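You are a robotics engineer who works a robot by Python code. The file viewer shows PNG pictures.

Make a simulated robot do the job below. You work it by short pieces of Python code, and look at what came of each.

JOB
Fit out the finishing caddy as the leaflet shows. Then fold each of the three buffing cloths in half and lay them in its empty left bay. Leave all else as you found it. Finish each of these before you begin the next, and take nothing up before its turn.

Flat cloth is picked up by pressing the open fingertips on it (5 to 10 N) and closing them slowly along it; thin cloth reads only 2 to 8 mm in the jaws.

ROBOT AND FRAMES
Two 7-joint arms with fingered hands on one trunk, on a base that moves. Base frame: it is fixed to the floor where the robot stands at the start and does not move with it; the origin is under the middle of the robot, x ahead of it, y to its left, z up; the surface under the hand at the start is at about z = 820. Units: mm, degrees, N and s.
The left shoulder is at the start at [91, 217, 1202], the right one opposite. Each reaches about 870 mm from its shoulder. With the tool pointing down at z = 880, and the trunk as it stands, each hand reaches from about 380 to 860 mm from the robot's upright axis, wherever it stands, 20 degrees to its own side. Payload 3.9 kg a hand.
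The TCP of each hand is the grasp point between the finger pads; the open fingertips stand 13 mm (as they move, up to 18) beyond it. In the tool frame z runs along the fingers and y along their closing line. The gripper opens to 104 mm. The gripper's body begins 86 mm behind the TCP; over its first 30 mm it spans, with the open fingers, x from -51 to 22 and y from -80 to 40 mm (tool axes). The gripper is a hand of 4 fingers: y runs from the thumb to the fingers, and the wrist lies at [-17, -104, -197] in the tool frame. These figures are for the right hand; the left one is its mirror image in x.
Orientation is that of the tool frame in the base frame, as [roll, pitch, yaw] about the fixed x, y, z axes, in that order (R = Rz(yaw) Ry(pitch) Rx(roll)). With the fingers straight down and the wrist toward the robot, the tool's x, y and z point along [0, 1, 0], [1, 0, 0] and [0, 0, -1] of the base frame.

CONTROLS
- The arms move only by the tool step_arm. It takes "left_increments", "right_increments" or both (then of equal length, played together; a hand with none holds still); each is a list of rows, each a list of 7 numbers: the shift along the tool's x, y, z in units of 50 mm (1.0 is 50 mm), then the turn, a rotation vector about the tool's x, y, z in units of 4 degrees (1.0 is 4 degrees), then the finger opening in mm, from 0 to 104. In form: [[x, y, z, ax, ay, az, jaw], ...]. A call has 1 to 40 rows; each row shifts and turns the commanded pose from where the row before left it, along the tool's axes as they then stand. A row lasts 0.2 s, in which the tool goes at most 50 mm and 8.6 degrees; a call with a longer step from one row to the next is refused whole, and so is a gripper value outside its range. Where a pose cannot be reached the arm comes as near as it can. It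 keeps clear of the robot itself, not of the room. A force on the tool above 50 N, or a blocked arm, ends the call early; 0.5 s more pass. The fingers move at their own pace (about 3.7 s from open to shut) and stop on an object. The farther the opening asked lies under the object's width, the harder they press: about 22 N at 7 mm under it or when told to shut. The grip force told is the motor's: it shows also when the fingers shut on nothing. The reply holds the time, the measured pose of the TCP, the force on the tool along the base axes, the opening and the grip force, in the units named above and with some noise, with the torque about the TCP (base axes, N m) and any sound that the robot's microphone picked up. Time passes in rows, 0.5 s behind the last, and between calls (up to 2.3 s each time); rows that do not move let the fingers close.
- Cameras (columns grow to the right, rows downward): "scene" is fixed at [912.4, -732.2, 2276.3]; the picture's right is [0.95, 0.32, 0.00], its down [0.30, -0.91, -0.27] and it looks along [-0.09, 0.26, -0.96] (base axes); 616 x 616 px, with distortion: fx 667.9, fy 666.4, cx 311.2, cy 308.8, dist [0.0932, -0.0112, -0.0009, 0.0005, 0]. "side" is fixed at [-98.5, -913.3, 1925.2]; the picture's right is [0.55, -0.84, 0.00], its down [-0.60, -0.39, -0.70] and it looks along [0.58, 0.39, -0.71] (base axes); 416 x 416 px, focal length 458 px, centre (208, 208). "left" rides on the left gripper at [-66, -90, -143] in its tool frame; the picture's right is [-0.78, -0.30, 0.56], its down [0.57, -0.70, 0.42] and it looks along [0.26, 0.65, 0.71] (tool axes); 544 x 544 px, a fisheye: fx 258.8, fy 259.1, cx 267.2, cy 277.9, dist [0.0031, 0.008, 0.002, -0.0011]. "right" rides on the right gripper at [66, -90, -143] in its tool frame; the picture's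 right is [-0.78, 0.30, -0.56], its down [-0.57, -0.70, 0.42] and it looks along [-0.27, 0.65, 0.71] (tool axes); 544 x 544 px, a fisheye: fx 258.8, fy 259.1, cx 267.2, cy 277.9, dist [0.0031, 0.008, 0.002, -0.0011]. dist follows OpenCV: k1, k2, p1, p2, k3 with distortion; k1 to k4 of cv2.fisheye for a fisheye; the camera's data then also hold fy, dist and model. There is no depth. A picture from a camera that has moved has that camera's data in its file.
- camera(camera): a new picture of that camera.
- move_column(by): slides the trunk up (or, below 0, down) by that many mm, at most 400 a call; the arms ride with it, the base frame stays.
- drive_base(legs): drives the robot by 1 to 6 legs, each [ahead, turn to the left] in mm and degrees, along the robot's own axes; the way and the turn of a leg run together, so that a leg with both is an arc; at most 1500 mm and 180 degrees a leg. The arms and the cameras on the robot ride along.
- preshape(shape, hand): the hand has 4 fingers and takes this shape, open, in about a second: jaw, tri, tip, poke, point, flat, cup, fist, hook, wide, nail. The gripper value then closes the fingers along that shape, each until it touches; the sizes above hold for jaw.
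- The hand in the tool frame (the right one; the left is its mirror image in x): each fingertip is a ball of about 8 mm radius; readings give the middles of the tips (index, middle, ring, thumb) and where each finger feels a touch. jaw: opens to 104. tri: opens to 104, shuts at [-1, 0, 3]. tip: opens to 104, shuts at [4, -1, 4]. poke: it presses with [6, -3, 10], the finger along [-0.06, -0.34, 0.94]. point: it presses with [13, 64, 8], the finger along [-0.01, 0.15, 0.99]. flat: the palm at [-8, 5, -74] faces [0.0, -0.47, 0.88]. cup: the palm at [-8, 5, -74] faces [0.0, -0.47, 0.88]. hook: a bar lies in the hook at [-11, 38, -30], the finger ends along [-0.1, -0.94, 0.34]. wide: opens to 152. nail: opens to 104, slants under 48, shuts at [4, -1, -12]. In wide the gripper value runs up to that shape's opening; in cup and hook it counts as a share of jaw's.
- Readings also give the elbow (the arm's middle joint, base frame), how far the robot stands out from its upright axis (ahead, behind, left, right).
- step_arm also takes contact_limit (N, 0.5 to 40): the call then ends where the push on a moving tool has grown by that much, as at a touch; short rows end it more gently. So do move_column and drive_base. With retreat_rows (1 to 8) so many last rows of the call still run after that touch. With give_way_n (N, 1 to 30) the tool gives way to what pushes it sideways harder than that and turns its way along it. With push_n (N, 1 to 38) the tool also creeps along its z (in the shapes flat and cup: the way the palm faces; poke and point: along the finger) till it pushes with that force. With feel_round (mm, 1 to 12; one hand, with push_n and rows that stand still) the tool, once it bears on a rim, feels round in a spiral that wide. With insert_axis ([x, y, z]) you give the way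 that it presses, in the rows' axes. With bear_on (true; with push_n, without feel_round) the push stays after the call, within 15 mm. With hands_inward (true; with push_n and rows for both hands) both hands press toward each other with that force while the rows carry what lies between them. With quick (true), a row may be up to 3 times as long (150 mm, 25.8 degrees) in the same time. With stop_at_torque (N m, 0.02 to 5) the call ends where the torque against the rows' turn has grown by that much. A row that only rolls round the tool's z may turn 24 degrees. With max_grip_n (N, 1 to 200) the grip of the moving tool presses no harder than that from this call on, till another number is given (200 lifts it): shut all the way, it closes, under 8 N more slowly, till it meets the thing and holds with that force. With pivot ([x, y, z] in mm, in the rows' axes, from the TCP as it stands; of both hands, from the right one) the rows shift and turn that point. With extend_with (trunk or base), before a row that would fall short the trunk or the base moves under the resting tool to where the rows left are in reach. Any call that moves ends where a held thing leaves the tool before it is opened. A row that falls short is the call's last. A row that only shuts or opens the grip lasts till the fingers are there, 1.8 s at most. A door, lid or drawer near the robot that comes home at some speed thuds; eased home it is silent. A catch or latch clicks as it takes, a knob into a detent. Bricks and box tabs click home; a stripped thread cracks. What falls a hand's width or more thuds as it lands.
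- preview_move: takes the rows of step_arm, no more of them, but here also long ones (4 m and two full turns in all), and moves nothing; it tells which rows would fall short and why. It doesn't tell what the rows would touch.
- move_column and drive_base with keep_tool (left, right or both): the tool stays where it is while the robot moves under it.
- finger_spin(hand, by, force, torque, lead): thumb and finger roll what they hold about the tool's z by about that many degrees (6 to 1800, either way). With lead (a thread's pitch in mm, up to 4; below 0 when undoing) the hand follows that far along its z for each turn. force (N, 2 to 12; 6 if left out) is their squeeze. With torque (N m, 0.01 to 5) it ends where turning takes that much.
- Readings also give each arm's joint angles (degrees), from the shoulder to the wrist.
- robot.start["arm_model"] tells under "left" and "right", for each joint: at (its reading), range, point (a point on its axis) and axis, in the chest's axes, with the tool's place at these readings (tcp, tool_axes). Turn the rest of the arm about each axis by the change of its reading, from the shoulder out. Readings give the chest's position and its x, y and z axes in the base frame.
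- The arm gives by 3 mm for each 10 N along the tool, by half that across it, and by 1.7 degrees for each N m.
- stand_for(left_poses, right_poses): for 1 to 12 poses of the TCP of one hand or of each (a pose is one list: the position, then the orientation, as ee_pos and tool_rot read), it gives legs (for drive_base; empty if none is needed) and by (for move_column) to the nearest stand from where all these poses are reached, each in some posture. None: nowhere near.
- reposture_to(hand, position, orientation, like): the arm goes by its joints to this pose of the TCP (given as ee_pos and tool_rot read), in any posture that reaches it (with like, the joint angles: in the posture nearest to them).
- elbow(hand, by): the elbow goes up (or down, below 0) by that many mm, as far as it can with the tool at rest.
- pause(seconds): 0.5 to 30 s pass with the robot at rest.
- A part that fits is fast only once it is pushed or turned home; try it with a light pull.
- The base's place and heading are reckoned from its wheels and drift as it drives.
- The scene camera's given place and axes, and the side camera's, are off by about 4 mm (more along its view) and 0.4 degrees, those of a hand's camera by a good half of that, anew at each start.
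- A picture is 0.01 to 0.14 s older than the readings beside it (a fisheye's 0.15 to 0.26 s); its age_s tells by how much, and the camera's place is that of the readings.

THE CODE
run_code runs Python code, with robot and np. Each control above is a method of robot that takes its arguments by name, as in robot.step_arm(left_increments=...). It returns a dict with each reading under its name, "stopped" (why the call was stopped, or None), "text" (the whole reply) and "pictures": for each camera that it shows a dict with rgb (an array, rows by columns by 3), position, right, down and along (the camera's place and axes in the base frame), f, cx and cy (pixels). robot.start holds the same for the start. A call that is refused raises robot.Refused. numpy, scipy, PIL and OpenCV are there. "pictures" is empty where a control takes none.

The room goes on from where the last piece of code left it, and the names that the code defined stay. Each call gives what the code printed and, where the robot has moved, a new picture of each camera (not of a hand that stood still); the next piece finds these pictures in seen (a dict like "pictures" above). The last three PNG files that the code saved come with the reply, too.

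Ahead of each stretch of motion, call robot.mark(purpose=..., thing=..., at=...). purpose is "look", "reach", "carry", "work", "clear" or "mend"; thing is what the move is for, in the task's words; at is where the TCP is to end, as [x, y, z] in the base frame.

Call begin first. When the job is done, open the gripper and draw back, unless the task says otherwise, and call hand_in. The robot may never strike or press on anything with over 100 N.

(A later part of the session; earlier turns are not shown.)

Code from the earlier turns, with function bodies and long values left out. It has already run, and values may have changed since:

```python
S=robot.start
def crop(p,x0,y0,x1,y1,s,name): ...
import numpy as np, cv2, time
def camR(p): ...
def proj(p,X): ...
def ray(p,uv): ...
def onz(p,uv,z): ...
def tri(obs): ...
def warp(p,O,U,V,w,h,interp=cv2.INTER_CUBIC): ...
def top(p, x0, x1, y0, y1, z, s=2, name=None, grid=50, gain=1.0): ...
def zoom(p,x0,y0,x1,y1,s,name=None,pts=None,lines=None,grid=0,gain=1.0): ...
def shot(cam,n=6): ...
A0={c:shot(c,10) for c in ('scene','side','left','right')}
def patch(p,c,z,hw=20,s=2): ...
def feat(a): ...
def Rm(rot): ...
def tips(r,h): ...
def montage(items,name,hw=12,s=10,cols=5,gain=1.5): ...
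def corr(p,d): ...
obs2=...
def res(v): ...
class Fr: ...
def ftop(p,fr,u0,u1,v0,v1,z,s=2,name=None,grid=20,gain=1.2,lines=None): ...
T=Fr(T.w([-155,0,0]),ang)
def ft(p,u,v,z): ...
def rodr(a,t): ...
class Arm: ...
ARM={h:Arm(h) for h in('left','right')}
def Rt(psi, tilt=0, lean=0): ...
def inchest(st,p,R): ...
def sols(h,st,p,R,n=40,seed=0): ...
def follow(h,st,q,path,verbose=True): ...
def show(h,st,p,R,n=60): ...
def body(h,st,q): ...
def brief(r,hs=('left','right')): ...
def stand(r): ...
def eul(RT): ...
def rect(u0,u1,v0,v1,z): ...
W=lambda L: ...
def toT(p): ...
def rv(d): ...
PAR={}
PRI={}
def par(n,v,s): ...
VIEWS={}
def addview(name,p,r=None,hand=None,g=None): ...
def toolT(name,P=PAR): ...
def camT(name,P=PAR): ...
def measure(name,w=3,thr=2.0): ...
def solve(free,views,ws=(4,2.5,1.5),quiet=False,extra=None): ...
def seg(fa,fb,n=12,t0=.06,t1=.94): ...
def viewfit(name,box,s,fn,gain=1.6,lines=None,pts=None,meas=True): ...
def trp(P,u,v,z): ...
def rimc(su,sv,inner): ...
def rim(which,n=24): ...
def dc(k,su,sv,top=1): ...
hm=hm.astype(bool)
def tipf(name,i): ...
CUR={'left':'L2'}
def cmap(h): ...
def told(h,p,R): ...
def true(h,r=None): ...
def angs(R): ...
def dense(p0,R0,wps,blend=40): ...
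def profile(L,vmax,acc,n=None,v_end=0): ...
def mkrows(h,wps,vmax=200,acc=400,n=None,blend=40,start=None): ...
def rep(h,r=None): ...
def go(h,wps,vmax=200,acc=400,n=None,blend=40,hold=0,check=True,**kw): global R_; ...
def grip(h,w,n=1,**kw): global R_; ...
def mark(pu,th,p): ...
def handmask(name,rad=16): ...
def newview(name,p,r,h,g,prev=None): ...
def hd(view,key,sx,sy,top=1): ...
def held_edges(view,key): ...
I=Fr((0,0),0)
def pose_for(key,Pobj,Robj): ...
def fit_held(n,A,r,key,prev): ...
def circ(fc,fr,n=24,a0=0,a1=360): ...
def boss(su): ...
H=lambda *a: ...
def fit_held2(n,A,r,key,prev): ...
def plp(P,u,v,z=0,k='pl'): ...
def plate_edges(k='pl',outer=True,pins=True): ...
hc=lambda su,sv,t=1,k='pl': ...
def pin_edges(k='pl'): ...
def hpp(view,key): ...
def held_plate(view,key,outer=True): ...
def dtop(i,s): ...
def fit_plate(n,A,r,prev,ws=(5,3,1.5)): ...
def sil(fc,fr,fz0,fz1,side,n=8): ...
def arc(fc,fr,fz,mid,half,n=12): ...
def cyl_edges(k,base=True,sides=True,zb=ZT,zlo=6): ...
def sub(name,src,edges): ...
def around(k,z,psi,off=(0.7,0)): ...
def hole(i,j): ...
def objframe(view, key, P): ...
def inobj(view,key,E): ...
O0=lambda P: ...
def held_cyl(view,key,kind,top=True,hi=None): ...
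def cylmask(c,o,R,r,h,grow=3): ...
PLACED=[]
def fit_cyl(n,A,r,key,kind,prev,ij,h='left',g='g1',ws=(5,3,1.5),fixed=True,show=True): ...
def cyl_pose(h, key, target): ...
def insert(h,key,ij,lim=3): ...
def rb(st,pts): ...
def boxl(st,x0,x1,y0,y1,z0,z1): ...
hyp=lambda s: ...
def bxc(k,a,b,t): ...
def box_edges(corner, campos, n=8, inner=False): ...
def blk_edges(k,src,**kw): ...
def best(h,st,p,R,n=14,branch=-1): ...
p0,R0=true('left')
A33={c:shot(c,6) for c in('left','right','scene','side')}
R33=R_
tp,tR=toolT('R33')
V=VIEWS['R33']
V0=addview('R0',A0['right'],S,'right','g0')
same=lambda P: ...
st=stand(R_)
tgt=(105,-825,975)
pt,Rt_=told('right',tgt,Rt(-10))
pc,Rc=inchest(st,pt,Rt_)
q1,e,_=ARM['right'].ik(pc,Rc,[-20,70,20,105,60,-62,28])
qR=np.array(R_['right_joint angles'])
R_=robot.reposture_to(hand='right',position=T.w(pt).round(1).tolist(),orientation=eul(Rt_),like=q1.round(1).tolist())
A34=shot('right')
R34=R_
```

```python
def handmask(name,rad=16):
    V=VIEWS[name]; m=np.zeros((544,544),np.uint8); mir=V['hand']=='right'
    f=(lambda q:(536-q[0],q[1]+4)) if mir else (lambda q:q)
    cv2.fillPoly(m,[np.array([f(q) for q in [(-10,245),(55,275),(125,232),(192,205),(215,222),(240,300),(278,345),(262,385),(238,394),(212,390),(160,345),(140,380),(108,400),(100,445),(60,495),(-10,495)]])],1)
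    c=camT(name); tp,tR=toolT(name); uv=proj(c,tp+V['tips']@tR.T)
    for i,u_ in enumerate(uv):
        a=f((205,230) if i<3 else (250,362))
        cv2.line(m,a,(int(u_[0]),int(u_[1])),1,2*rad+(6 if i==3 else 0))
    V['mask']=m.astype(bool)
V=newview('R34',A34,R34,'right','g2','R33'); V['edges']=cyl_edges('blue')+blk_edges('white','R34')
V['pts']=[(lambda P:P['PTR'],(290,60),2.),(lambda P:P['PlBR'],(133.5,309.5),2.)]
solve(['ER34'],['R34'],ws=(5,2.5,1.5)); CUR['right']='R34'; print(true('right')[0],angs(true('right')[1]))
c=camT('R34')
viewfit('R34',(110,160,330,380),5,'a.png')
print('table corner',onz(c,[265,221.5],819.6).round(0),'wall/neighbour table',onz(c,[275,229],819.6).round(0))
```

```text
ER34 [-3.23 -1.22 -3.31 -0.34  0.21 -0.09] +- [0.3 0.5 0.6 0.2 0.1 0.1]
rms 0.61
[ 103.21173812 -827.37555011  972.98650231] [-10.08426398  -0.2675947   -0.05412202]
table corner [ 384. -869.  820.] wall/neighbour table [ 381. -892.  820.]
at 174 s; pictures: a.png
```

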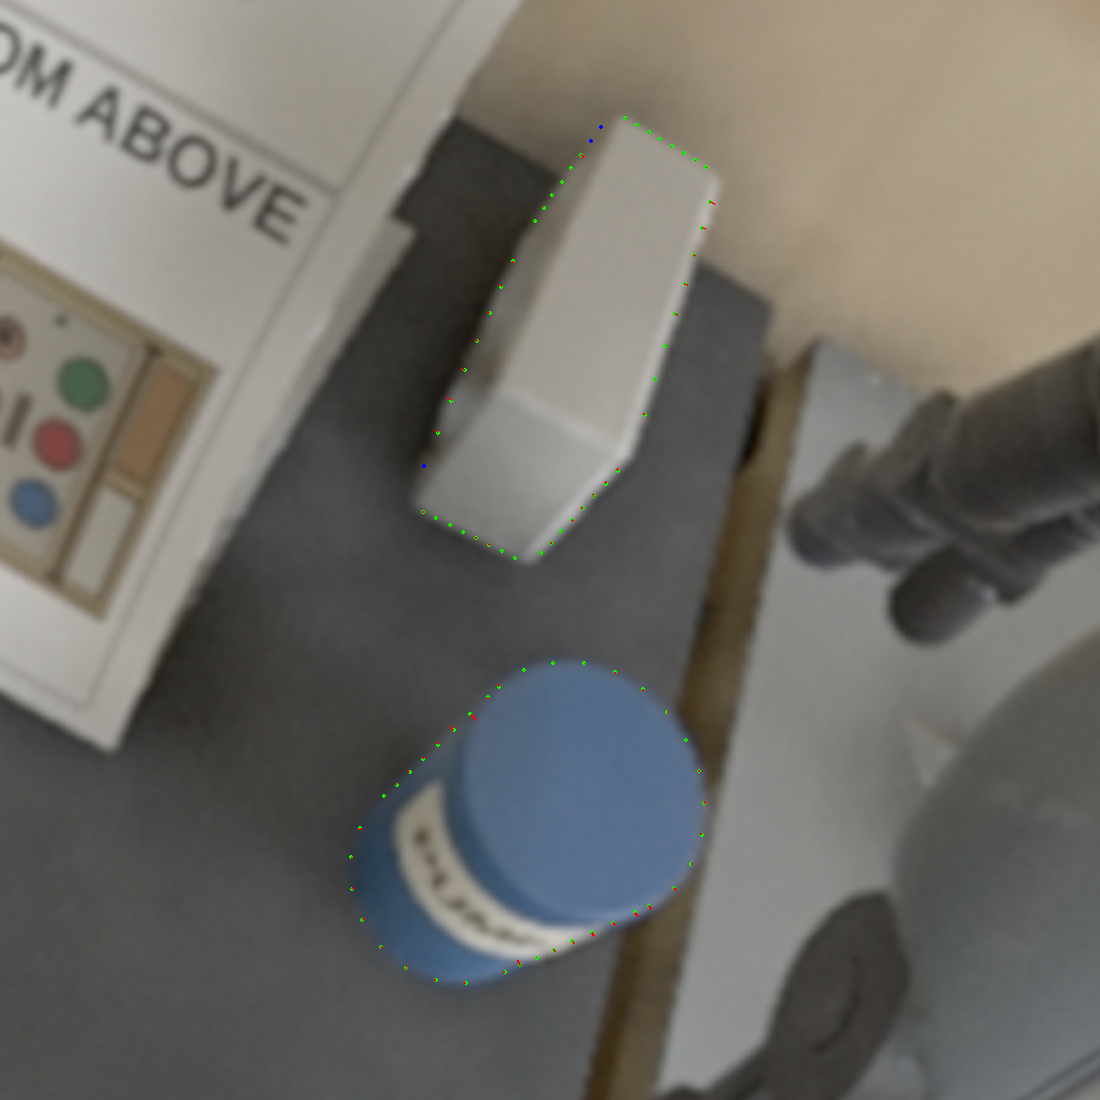

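```python
gb,Rg=around('blue',894,-10,off=(-0.7,0))
mark('reach','blue tin',gb)
go('right',[(gb+[0,0,45],Rg,76,20),(gb,Rg,76)],vmax=100,acc=300,n=6)
grip('right',36,max_grip_n=17)
assert 'right_touch' in R_ and 38<R_['right_width']<52
par('ht',[-0.6,-0.2,74.5,0,0],[.9,.9,2,2.5,2.5])
Rp=Rt(85); p=hole(-1,1)+[0,0,14+74.5]-Rp@[-0.6,-0.2,0]
mark('carry','blue tin',p-[0,0,40])
p0,R0=true('right')
go('right',[(p0+[0,0,105],R0,36,60),([10,-560,1000],Rt(35),36,150),([-45,-280,1000],Rt(75),36,100),(p+[0,0,58],Rp,36,28),(p,Rp,36)],vmax=235,acc=300)
A35={c:shot(c,5) for c in('right','scene','side','left')}; R35=R_
fit_cyl('35',A35,R35,'ht','tin','R34',(-1,1),h='right',g='g2',ws=(7,4,2,1.5))
```

```text
7 rows
t 177.1 right T [ 135.8 -821.1  893.3] ang [-10.08  -0.27  -0.05] F [0.6 0.2 0.1] M [-0.01  0.09 -0.01] w 74.7 gf 0.2 | stopped: None
    q [-17.9, 68.3, 15.8, 97.8, 53.2, -56.7, 28.7] elbow [-315. -815. 1083.] chest z 1182.4
    >> right joints allow a turn about the tool's z of: [100.0, -90.0]
t 178.8 right T [ 135.6 -821.2  893. ] ang [-10.08  -0.27  -0.05] F [0.5 0.1 0.2] M [-0.    0.09 -0.01] w 44.8 gf 17.3 | stopped: None
    q [-17.9, 68.2, 15.8, 97.8, 53.1, -56.6, 28.7] elbow [-315. -815. 1083.] chest z 1182.4
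    >> left_mean force: [-0.14, -0.35, -0.01]
    >> right_mean force: [0.56, -0.07, 0.17]
    >> right_touch: [[8.2, 25.1, 3.5], [-10.0, 25.4, 3.4], -, [-1.6, -25.0, 0.1]]
    >> right joints allow a turn about the tool's z of: [100.0, -90.0]
    tips [[10.3, 29.4, 3.7], [-10.4, 29.9, 2.7], [-29.7, -6.8, -60.4], [0.1, -31.5, 3.0]]
25 rows
t 185.3 right T [ -72.4 -100.4  946. ] ang [84.81  0.18 -0.25] F [ 0.8  0.3 -1.5] M [-0.03  0.11  0.06] w 43.7 gf 17.2 | stopped: None
    q [45.9, 21.4, -47.8, 111.3, 49.3, -78.0, 8.2] elbow [-125. -526. 1010.] chest z 1182.7
    >> right_touch: [[8.3, 24.9, 3.1], [-8.8, 25.0, 2.7], -, [0.2, -25.0, 1.0]]
    >> right joints allow a turn about the tool's z of: [80.0, -180.0]
EM35 [-5.94  0.07 -2.79  0.14  0.05 -0.04] +- [0.2 0.3 0.3 0.2 0.1 0.1]
rms 0.56
ht [-0.96  1.02 74.39  1.21  0.28] +- [0.2 0.4 0.7 0.3 0.2]
rms 0.65
bottom - hole [-2.5  2.5 19.1] axis [0.4 0.4]
at 193 s; pictures: scene, right, side, a.png, b.png
```

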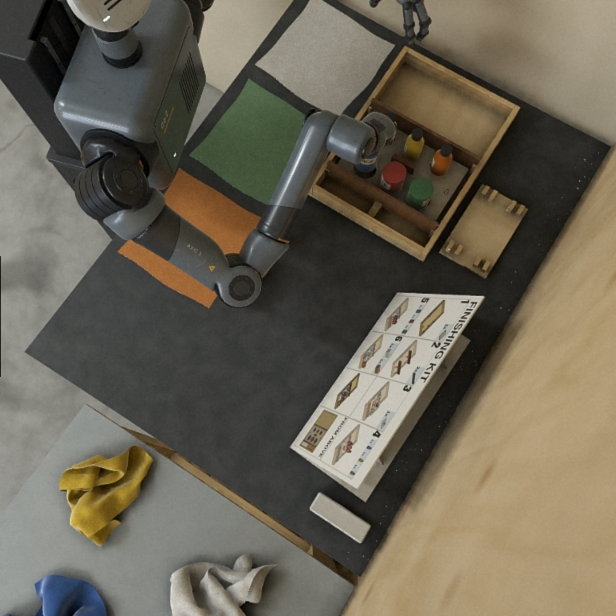

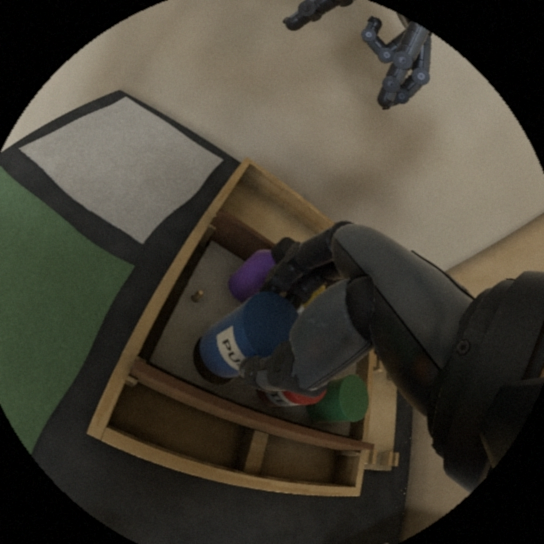

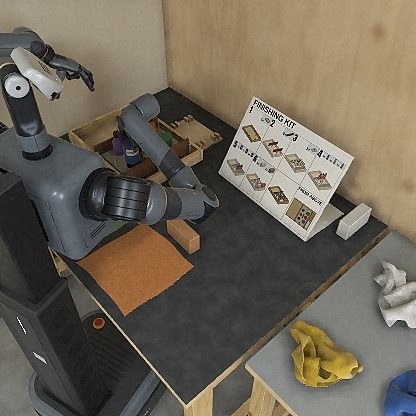

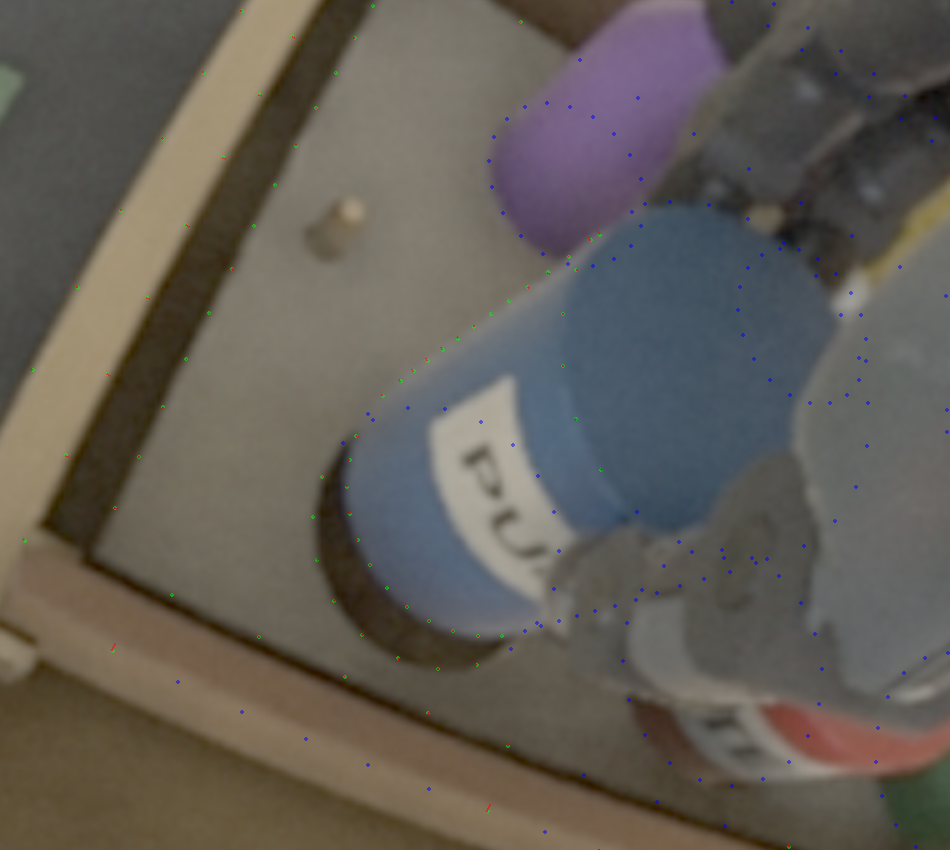

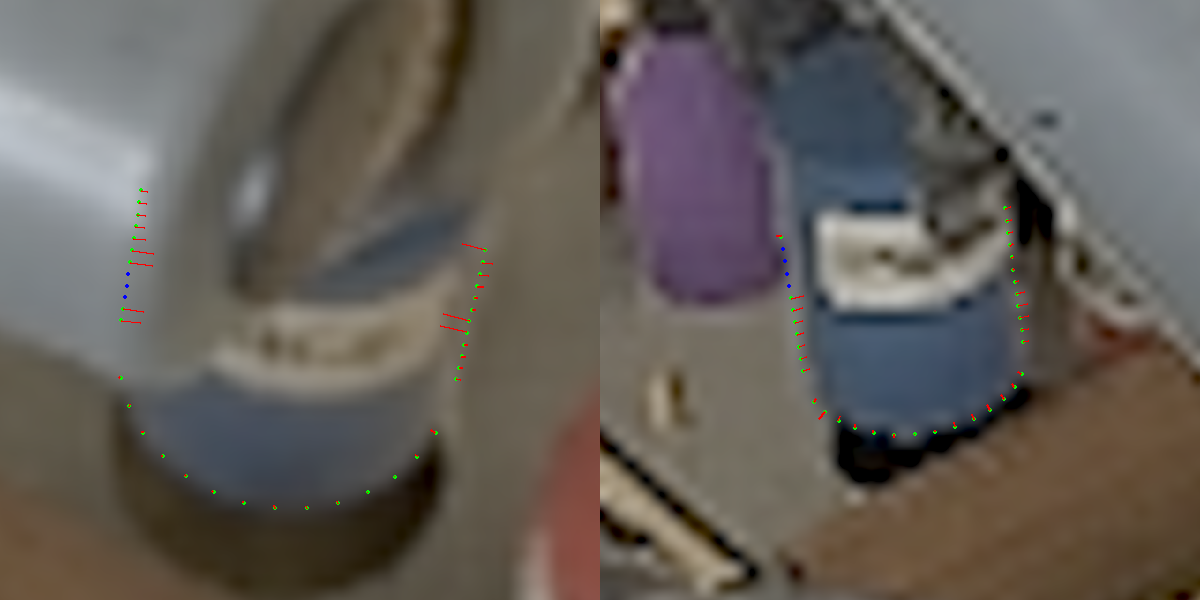

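```python
import time
b=insert('right','ht',(-1,1))
```

```text
11 rows
t 198.0 right T [ -72.7 -102.   901.1] ang [84.87 -0.33 -1.04] F [ 0.4 -0.2 -1.3] M [0.02 0.04 0.02] w 43.7 gf 17.4 | stopped: stopped in row 11 (right hand): the force on the tool changed by as much as was asked; the commanded pose now lies on the row's line, as far along as the tool got
    q [41.9, 22.1, -50.9, 109.5, 45.9, -72.7, 5.9] elbow [-137. -537.  994.] chest z 1182.7
    >> right_touch: [[7.7, 25.1, 3.1], [-9.2, 25.6, 2.8], -, [0.5, -24.8, 1.3]]
    >> right joints allow a turn about the tool's z of: [90.0, -180.0]
    >> stopped in row 11 (right hand): the force on the tool changed by as much as was asked; the commanded pose now lies on the row's line, as far along as the tool got
bottom [ -71.6 -101.3  826.8] off [  0.5  -0.  -26.3]
at 198 s; pictures: scene, right, side
```

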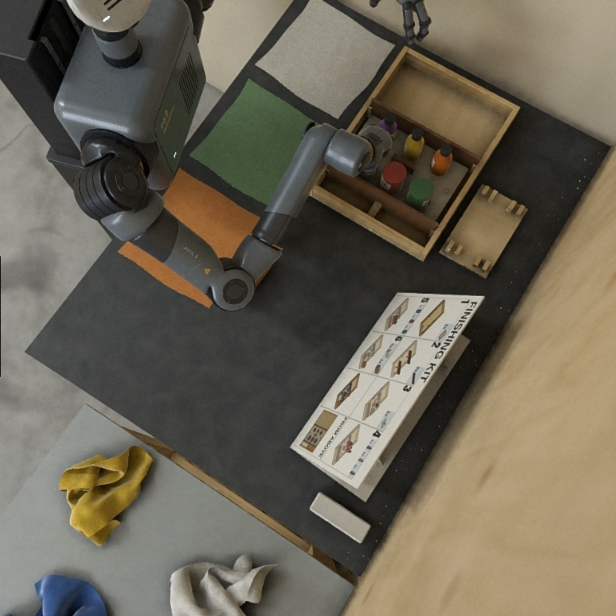

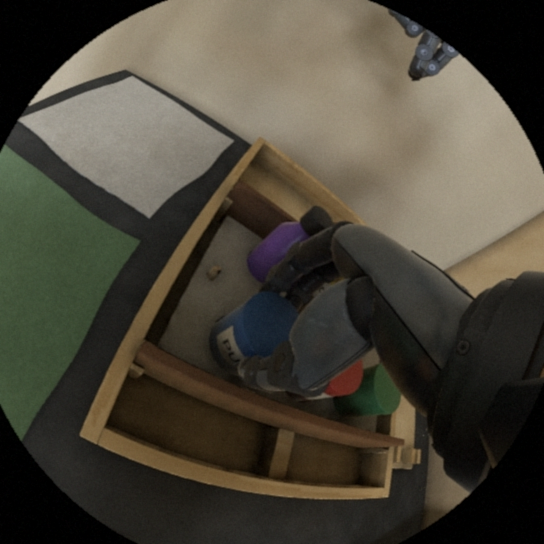

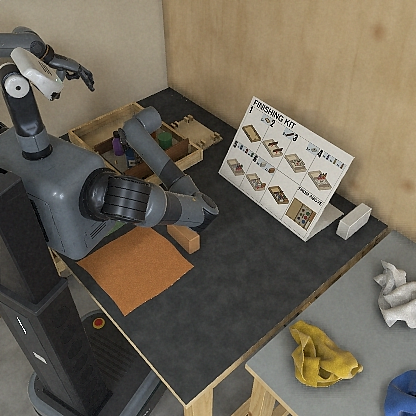

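```python
PLACED.append(('tin',(-1,1)))
def leaf_dist(q):
    # distance from a point to the leaflet (front sheet and back sheet, as two rectangles)
    A=[np.array(x,float) for x in [(139,-316,824),(126,-736,822),(280,-738,1084),(297,-316,1084)]]
    B=[np.array(x,float) for x in [(330,-316,824),(315,-738,822),(280,-738,1084),(297,-316,1084)]]
    d=1e9
    for Q in (A,B):
        o=Q[0]; e1=Q[1]-Q[0]; e2=Q[3]-Q[0]
        s=np.clip((q-o)@e1/(e1@e1),0,1); t=np.clip((q-o)@e2/(e2@e2),0,1)
        d=min(d,np.linalg.norm(q-o-s*e1-t*e2))
    return d
def handpts(h,p,R,wide=False):
    m=-1 if h=='left' else 1; y=96 if wide else 75
    L={'idx':[25,y,0],'ring':[-51,y,0],'thumb':[8,-y,0],'kn1':[25,y-10,-60],'kn2':[-51,y-10,-60],'body':[22,40,-116],'cam':[66,-90,-143],'wrist':[-17,-104,-197]}
    return {k:p+R@(np.array(v)*[m,1,1]) for k,v in L.items()}
p0,R0=true('right')
wps=[(p0+[0,0,88],R0,62,45),((70,-380,1010),Rt(48),62,120),((90,-812,975),Rt(6),62,90),((262,-802,940),Rt(1.3),62)]
rows,poses=mkrows('right',wps,vmax=210,acc=400)
print(len(rows),robot.preview_move(right_increments=rows)['text'])
for p,R in poses[::2]+[poses[-1]]:
    H=handpts('right',p,R); d={k:leaf_dist(v) for k,v in H.items()}; k=min(d,key=d.get)
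    print(p.round(0),angs(R).round(0),k,round(d[k]),'cam',round(d['cam']))
H=handpts('right',np.array([286,-795,872.]),Rt(1.3),True); print({k:round(leaf_dist(v)) for k,v in H.items()})
print(PAR['blk'],PAR['white'],[k for k in VIEWS])
viewfit('R34',(0,0,544,544),1.6,'a.png')
```

```text
28 every row is in reach
right fingertips at the last pose, as now bent (base frame): [[998.0, -757.0, 936.0], [994.0, -776.0, 936.0], [956.0, -787.0, 1005.0], [937.0, -753.0, 937.0]]
[ -73. -102.  912.] [85. -0. -1.] thumb 280 cam 386
[ -70. -107.  972.] [84. -0. -1.] thumb 300 cam 412
[ -41. -164.  994.] [77. -0. -1.] thumb 275 cam 397
[  -4. -236.  999.] [67. -0. -1.] ring 197 cam 370
[  32. -308. 1004.] [58. -0. -0.] ring 123 cam 348
[  58. -383. 1006.] [49.  0. -0.] ring 88 cam 329
[  72. -461. 1003.] [40.  0. -0.] ring 70 cam 316
[  77. -541.  997.] [32.  0.  0.] ring 60 cam 307
[  81. -622.  990.] [25.  0.  0.] ring 52 cam 297
[  85. -702.  984.] [17.  0.  0.] ring 46 cam 285
[  98. -773.  976.] [10.  0.  0.] idx 45 cam 264
[ 144. -805.  964.] [5. 0. 0.] idx 39 cam 214
[ 214. -805.  950.] [3. 0. 0.] idx 40 cam 145
[ 255. -802.  941.] [1. 0. 0.] body 42 cam 105
[ 262. -802.  940.] [1. 0. 0.] body 44 cam 98
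{'idx': 78, 'ring': 129, 'thumb': 61, 'kn1': 76, 'kn2': 128, 'body': 46, 'cam': 43, 'wrist': 112}
[58.98487606 19.33485121 62.00901506] [ 289.90552431 -795.31914246    1.29806952] ['sc0', 'sd0', 'L0', 'L2', 'L3', 'L5', 'sc5', 'sd5', 'L6', 'sc6', 'sd6', 'L8', 'sc8', 'sd8', 'L9', 'L10', 'sc10', 'sd10', 'L11', 'sc11', 'sd11', 'L12', 'sc12', 'sd12', 'L1', 'R1', 'scP', 'sdP', 'L13', 'sc13', 'L15', 'L16', 'M16', 'sc16', 'L17', 'M17', 'sc17', 'L19', 'M19', 'c1', 'c2', 'c3', 'c4', 'c5', 'c6', 'c7', 'c8', 'L20', 'L21', 'L23', 'M23', 'sc23', 'sd23', 'L24', 'L25', 'M25', 'sc25', 'sd25', 'L26', 'L27', 'M27', 'sc27', 'sd27', 'L28', 'L29', 'M29', 'sc29', 'sd29', 'L30', 'L31', 'M31', 'sc31', 'sd31', 'b1', 'b2', 'b3', 'b4', 'b5', 'L33', 'R33', 'R0', 'R34', 'L35', 'M35', 'sc35', 'sd35']
at 200 s; pictures: scene, side, a.png
```

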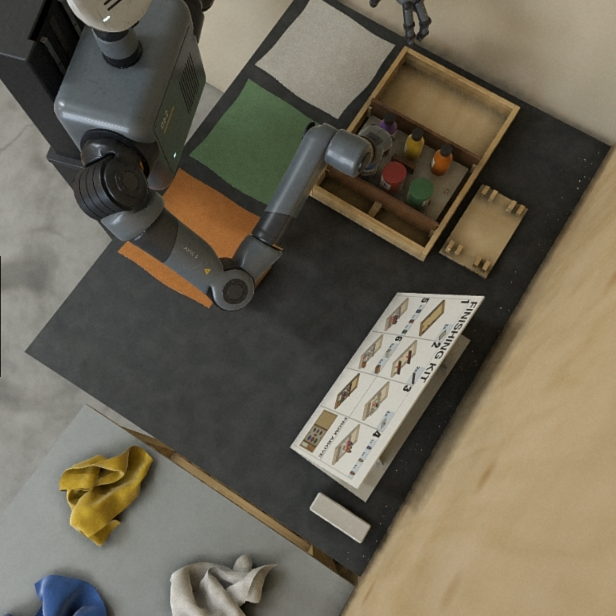

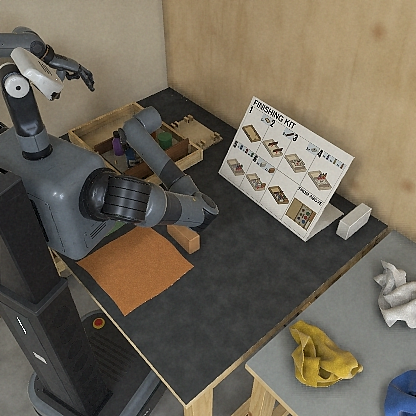

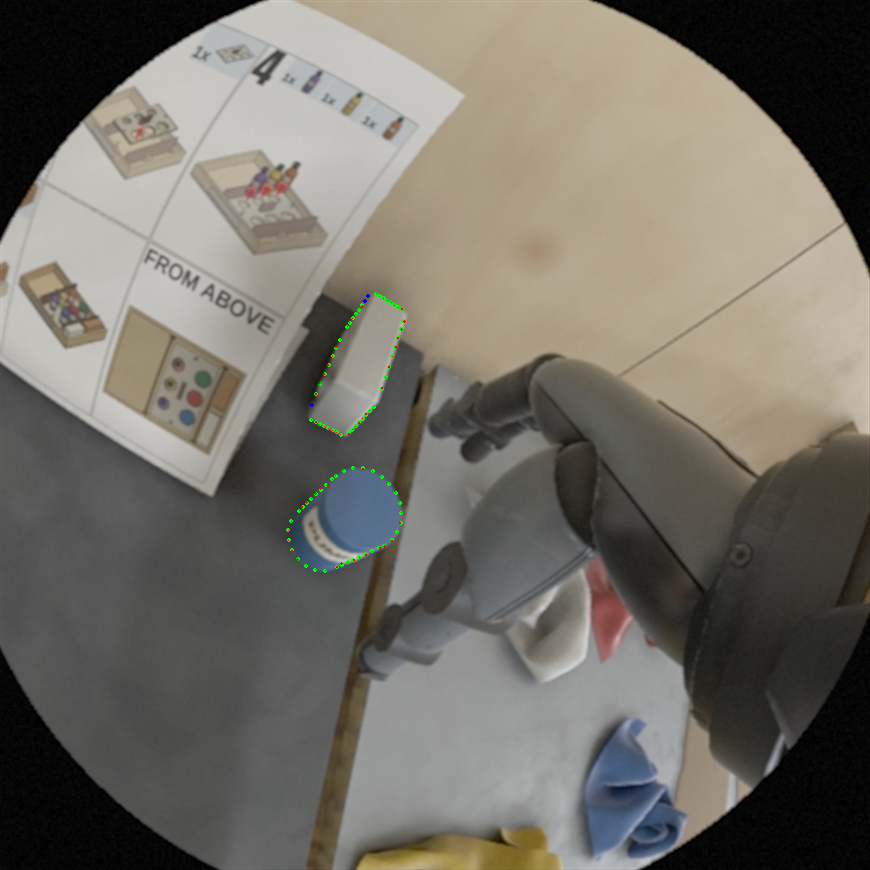

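```python
p0,R0=true('right')
mark('clear','blue tin',p0+[0,0,88]); grip('right',62)
p0,R0=true('right')
mark('reach','white block',(286,-795,872))
go('right',[(p0+[0,0,88],R0,62,45),((65,-380,1010),Rt(48),104,120),((85,-815,975),Rt(6),104,90),((258,-803,945),Rt(1.3),104)],vmax=210,acc=400)
R_=robot.preshape(shape='wide',hand='right'); rep('right'); print(R_['right_fingertips'])
```

```text
t 202.6 right T [ -73.4 -102.4  901.1] ang [84.87 -0.33 -1.04] F [0.8 0.2 0.2] M [0.03 0.08 0.05] w 61.0 gf 0.0 | stopped: None
    q [41.8, 22.2, -50.9, 109.7, 45.8, -72.7, 5.9] elbow [-137. -537.  994.] chest z 1182.7
    >> left_mean force: [0.02, -0.74, 0.15]
    >> right_mean force: [0.59, -0.19, -0.14]
    >> right_touch: [-, -, -, [4.2, -46.0, 10.4]]
    >> right joints allow a turn about the tool's z of: [90.0, -180.0]
    tips [[10.6, 39.1, 4.1], [-11.0, 39.3, 4.3], [-30.2, -6.7, -54.7], [-0.5, -39.1, 3.5]]
28 rows
t 209.1 right T [ 259.9 -802.8  942.3] ang [1.27 0.34 0.15] F [ 0.6 -0.  -0.1] M [0.03 0.08 0.02] w 104.0 gf 0.2 | stopped: None
    q [27.4, 57.8, 7.3, 63.2, 50.0, -69.0, -3.0] elbow [-166. -729. 1070.] chest z 1182.3
    >> right joints allow a turn about the tool's z of: [90.0, -30.0]
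t 210.2 right T [ 259.8 -802.6  942.2] ang [1.27 0.34 0.05] F [ 0.7 -0.1 -0.1] M [0.03 0.08 0.01] w 151.0 gf 0.1 | stopped: None
    q [27.2, 57.8, 7.4, 63.4, 50.0, -69.0, -3.0] elbow [-166. -730. 1070.] chest z 1182.3
[[14.6, 82.2, -14.1], [-10.3, 81.0, -11.5], [-37.7, 76.4, -13.9], [0.4, -83.9, -14.1]]
at 210 s; pictures: scene, right, side
```

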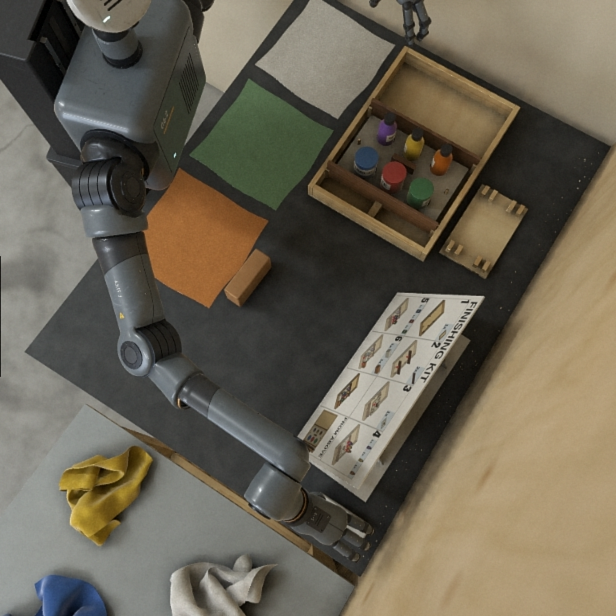

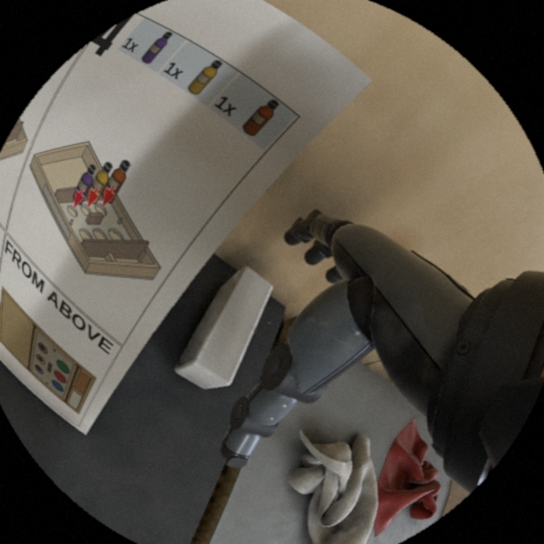

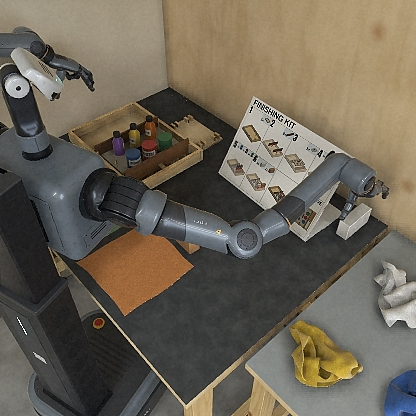

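```python
pr=shot('right'); V=newview('R36',pr,R_,'right','g2','R34')
V['edges']=blk_edges('white','R36')
import inspect
print(VIEWS['R34']['pts'] and [(x[1],x[2]) for x in VIEWS['R34']['pts']], len(VIEWS['R34']['edges']))
solve(['ER36'],['R36'],ws=(8,5,3,2))
CUR['right']='R36'; print(true('right')[0], angs(true('right')[1]))
viewfit('R36',(60,160,360,490),3,'a.png',pts=[PAR[k] for k in ('PTR','PlBR')])
sc=shot('scene'); addview('sc36',sc,g='scene')
ftop(camT('sc36'),I,-180,180,-240,240,880,2.2,'b.png',grid=0)
```

```text
[((290, 60), 2.0), ((133.5, 309.5), 2.0)] 10
ER36 [-2.49  0.88 -4.81 -0.38  0.02  0.55] +- [0.5 0.4 0.5 0.2 0.3 0.2]
rms 0.63
[ 263.23991361 -801.80699131  940.18780585] [ 1.85586844 -0.17463195  0.02959755]
at 217 s; pictures: a.png, b.png
```

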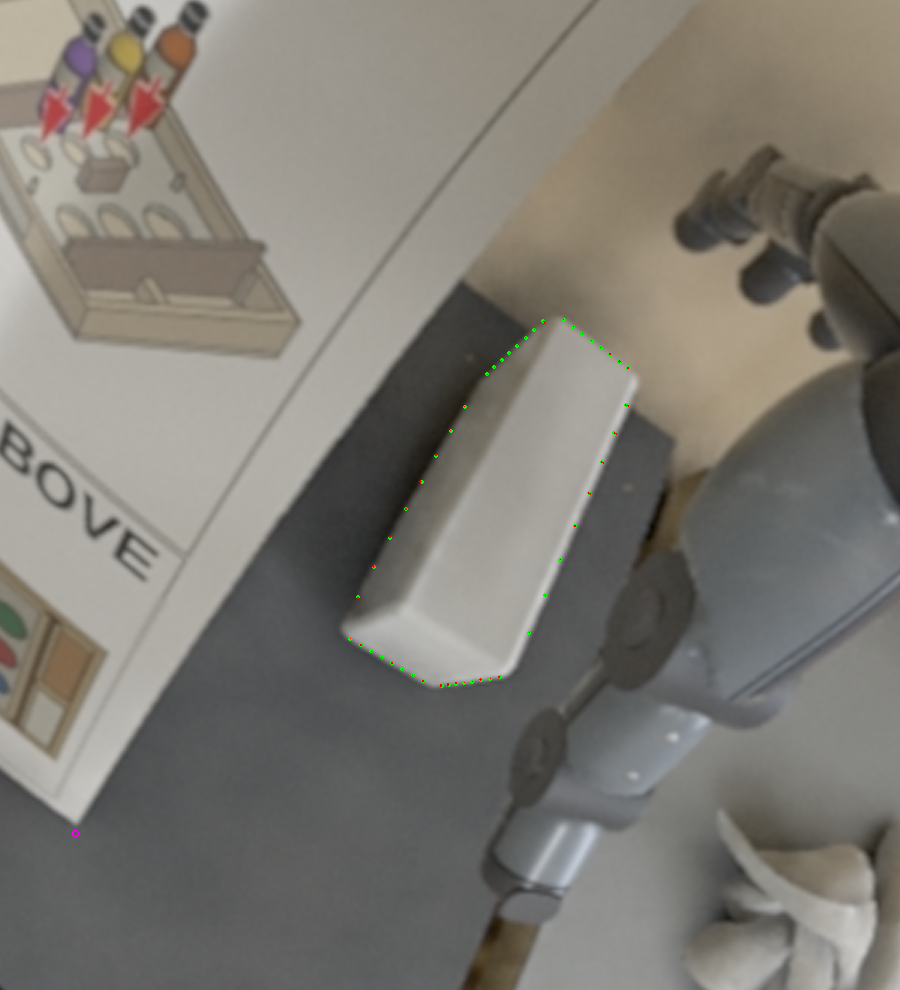

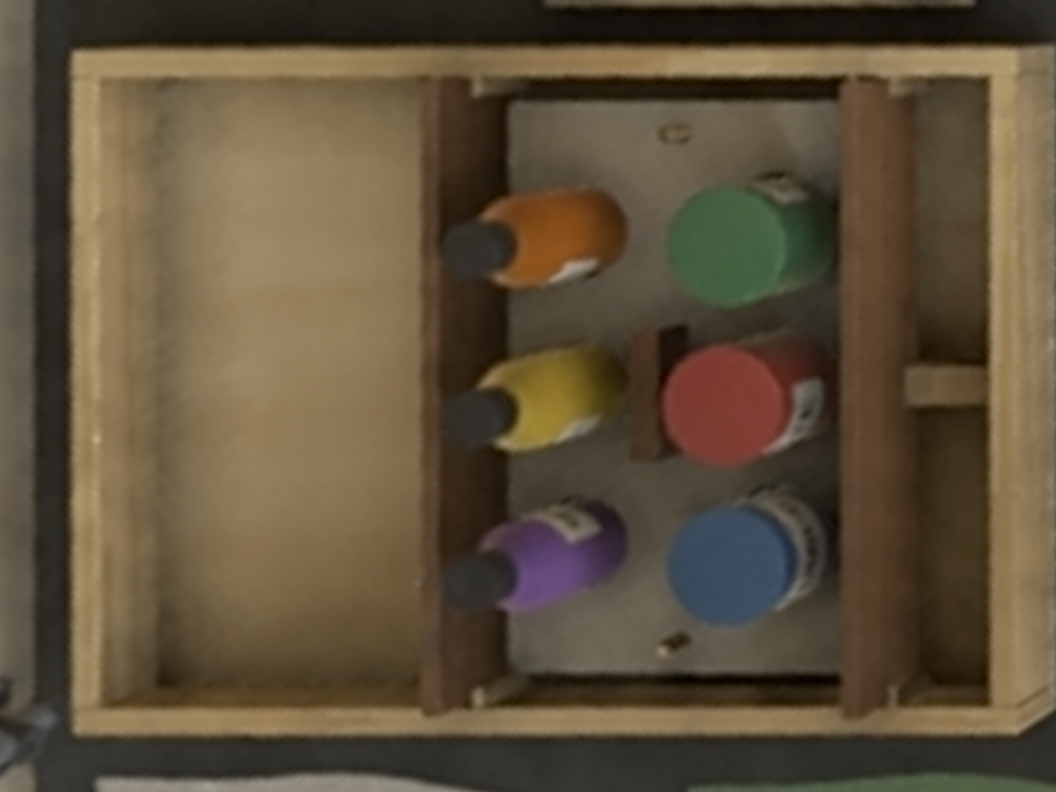

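```python
def blk_grasp(k,psi,z,offx=3.0):
    R=Rt(psi); c=np.array([PAR[k][0],PAR[k][1],z]); return c-R@[offx,-0.7,0],R
pg,Rg=blk_grasp('white',PAR['white'][2],869.5); print(pg)
go('right',[(pg+[0,0,38],Rg,139,22),(pg,Rg,139)],vmax=90,acc=300,contact_limit=None) if False else go('right',[(pg+[0,0,38],Rg,139,22),(pg,Rg,139)],vmax=80,acc=250)
print(R_['right_fingertips'])
```

```text
[ 290.67330562 -798.30251503  869.5       ]
7 rows
t 220.9 right T [ 291.4 -798.4  870.2] ang [ 1.46 -0.07  0.13] F [ 0.8 -0.1  0.5] M [0.01 0.13 0.02] w 140.2 gf 0.0 | stopped: None
    q [36.3, 52.8, 0.7, 44.8, 49.2, -58.3, -9.6] elbow [-136. -694. 1072.] chest z 1182.3
    >> right_touch: [-, -, -, [2.6, -60.9, -13.2]]
    >> right joints allow a turn about the tool's z of: [70.0, -10.0]
[[13.9, 75.5, -8.9], [-11.1, 77.2, -7.7], [-37.9, 76.9, -12.4], [-0.3, -79.0, -9.4]]
at 221 s; pictures: scene, right, side
```

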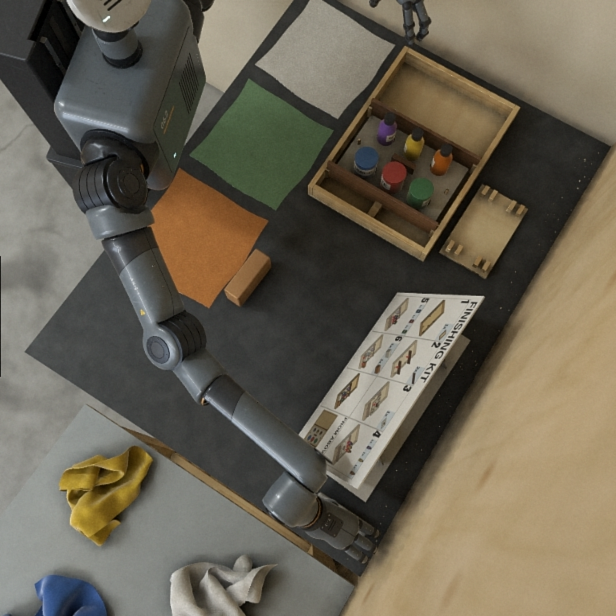

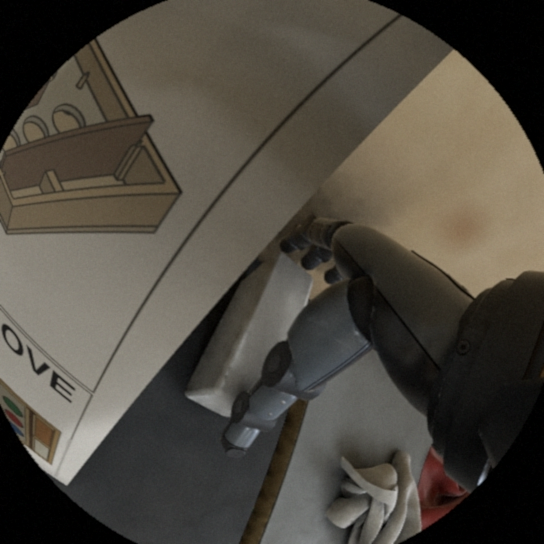

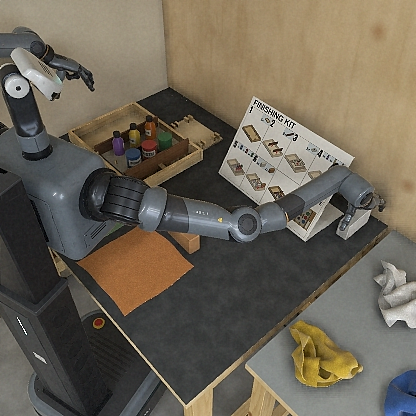

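```python
pr=shot('right'); V=newview('R37',pr,R_,'right','g2','R36')
V['edges']=blk_edges('white','R37')
c=camT('R37'); tp,tR=toolT('R37')
tips=np.array(R_['right_fingertips'])
W=lambda q: tp+tR@np.array(q,float)
lines=[]
# grid in the thumb's plane x=0
for y in range(-90,-19,10): lines.append([W([0,y,z]) for z in np.linspace(-70,10,9)])
for z in range(-70,11,10): lines.append([W([0,y,z]) for y in np.linspace(-90,-20,8)])
viewfit('R37',(160,270,380,480),4.5,'a.png',pts=[W(t) for t in tips]+[W([2.6,-60.9,-13.2])],lines=lines,gain=2,meas=False)
lines=[]
for y in range(40,91,10): lines.append([W([14,y,z]) for z in np.linspace(-70,10,9)])
for z in range(-70,11,10): lines.append([W([14,y,z]) for y in np.linspace(40,90,8)])
viewfit('R37',(250,190,380,310),7,'b.png',pts=[W(t) for t in tips],lines=lines,gain=2.2,meas=False)
sd=shot('side',10); addview('sd37',sd,g='side')
zoom(camT('sd37'),310,160,400,250,10,'c.png',pts=[W(t) for t in tips],gain=1.4)
```

```text
at 229 s; pictures: a.png, b.png, c.png
```

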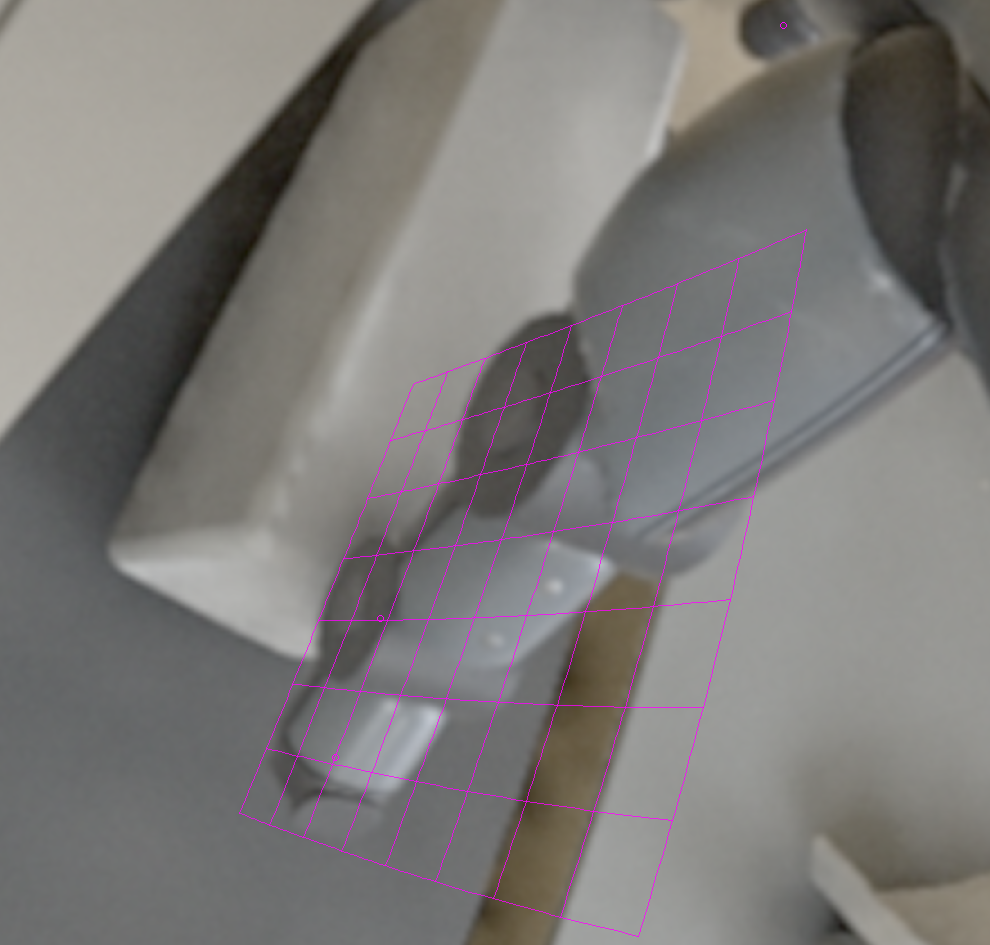

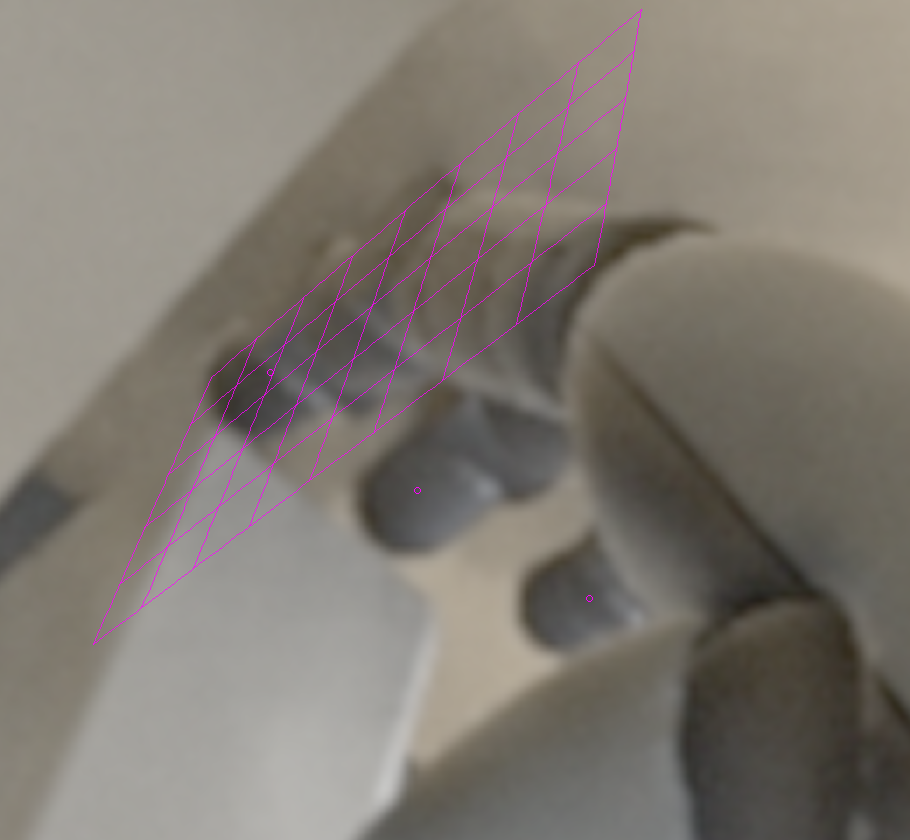

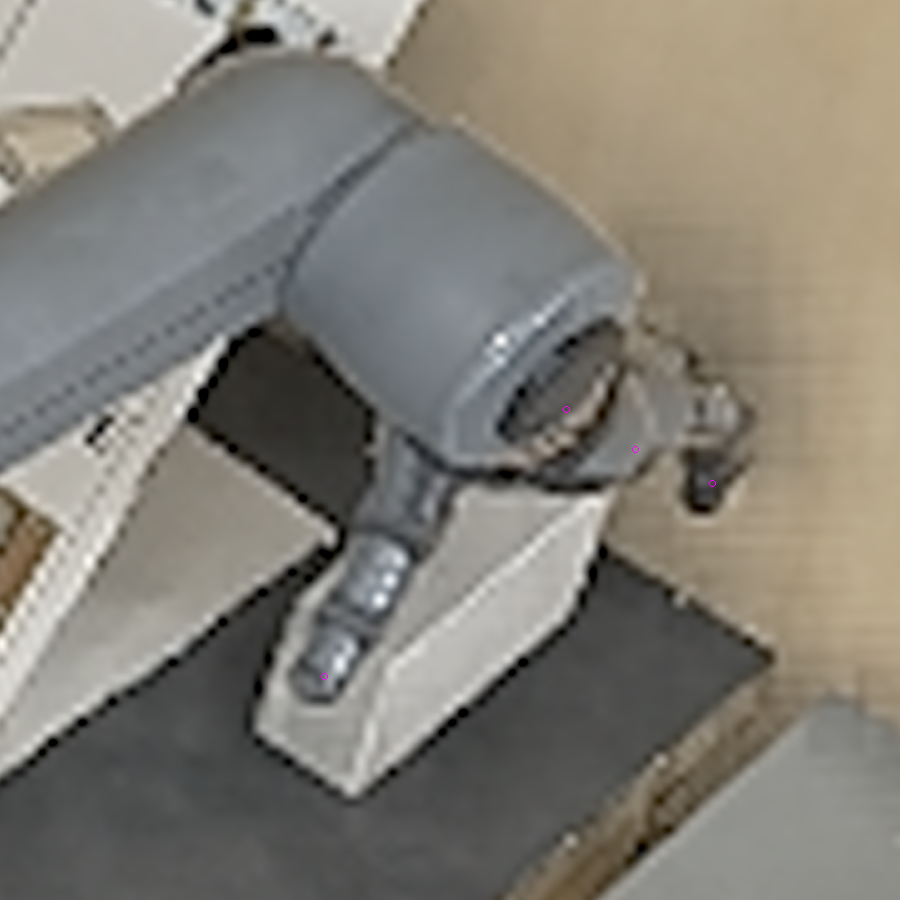

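```python
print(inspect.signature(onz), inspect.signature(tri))
c=camT('R36'); print('back sheet foot',onz(c,(60+463/3,160+282/3),820), 'table corner',onz(c,(60+675/3,160+440/3),819.6))
c=camT('sc36'); print(onz(c,(367,498),820),onz(c,(469,340),820))
c=camT('sd37'); print(onz(c,(310+33.8,160+53.5),820),onz(c,(310+77.5,160+65.5),820))
st=stand(R_); print(st)
for sg in (1,-1): print(sg,Rt(90,sg*45,0)[:,2].round(2),Rt(90,0,sg*20)[:,2].round(2))
V=VIEWS['R37']; solve(['ER37'],['R37'],ws=(5,3,2)); viewfit('R37',(150,200,360,480),3,'a.png',gain=2)
```

```text
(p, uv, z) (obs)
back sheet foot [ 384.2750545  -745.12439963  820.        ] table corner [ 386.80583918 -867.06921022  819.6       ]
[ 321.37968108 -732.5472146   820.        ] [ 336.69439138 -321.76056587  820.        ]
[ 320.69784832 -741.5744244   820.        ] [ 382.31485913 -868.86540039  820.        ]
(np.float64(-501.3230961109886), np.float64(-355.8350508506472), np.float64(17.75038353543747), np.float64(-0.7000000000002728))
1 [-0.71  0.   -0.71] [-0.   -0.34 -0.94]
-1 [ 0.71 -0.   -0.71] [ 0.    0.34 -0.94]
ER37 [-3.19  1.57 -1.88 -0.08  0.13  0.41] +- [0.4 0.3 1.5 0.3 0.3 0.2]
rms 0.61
at 229 s; pictures: a.png
```

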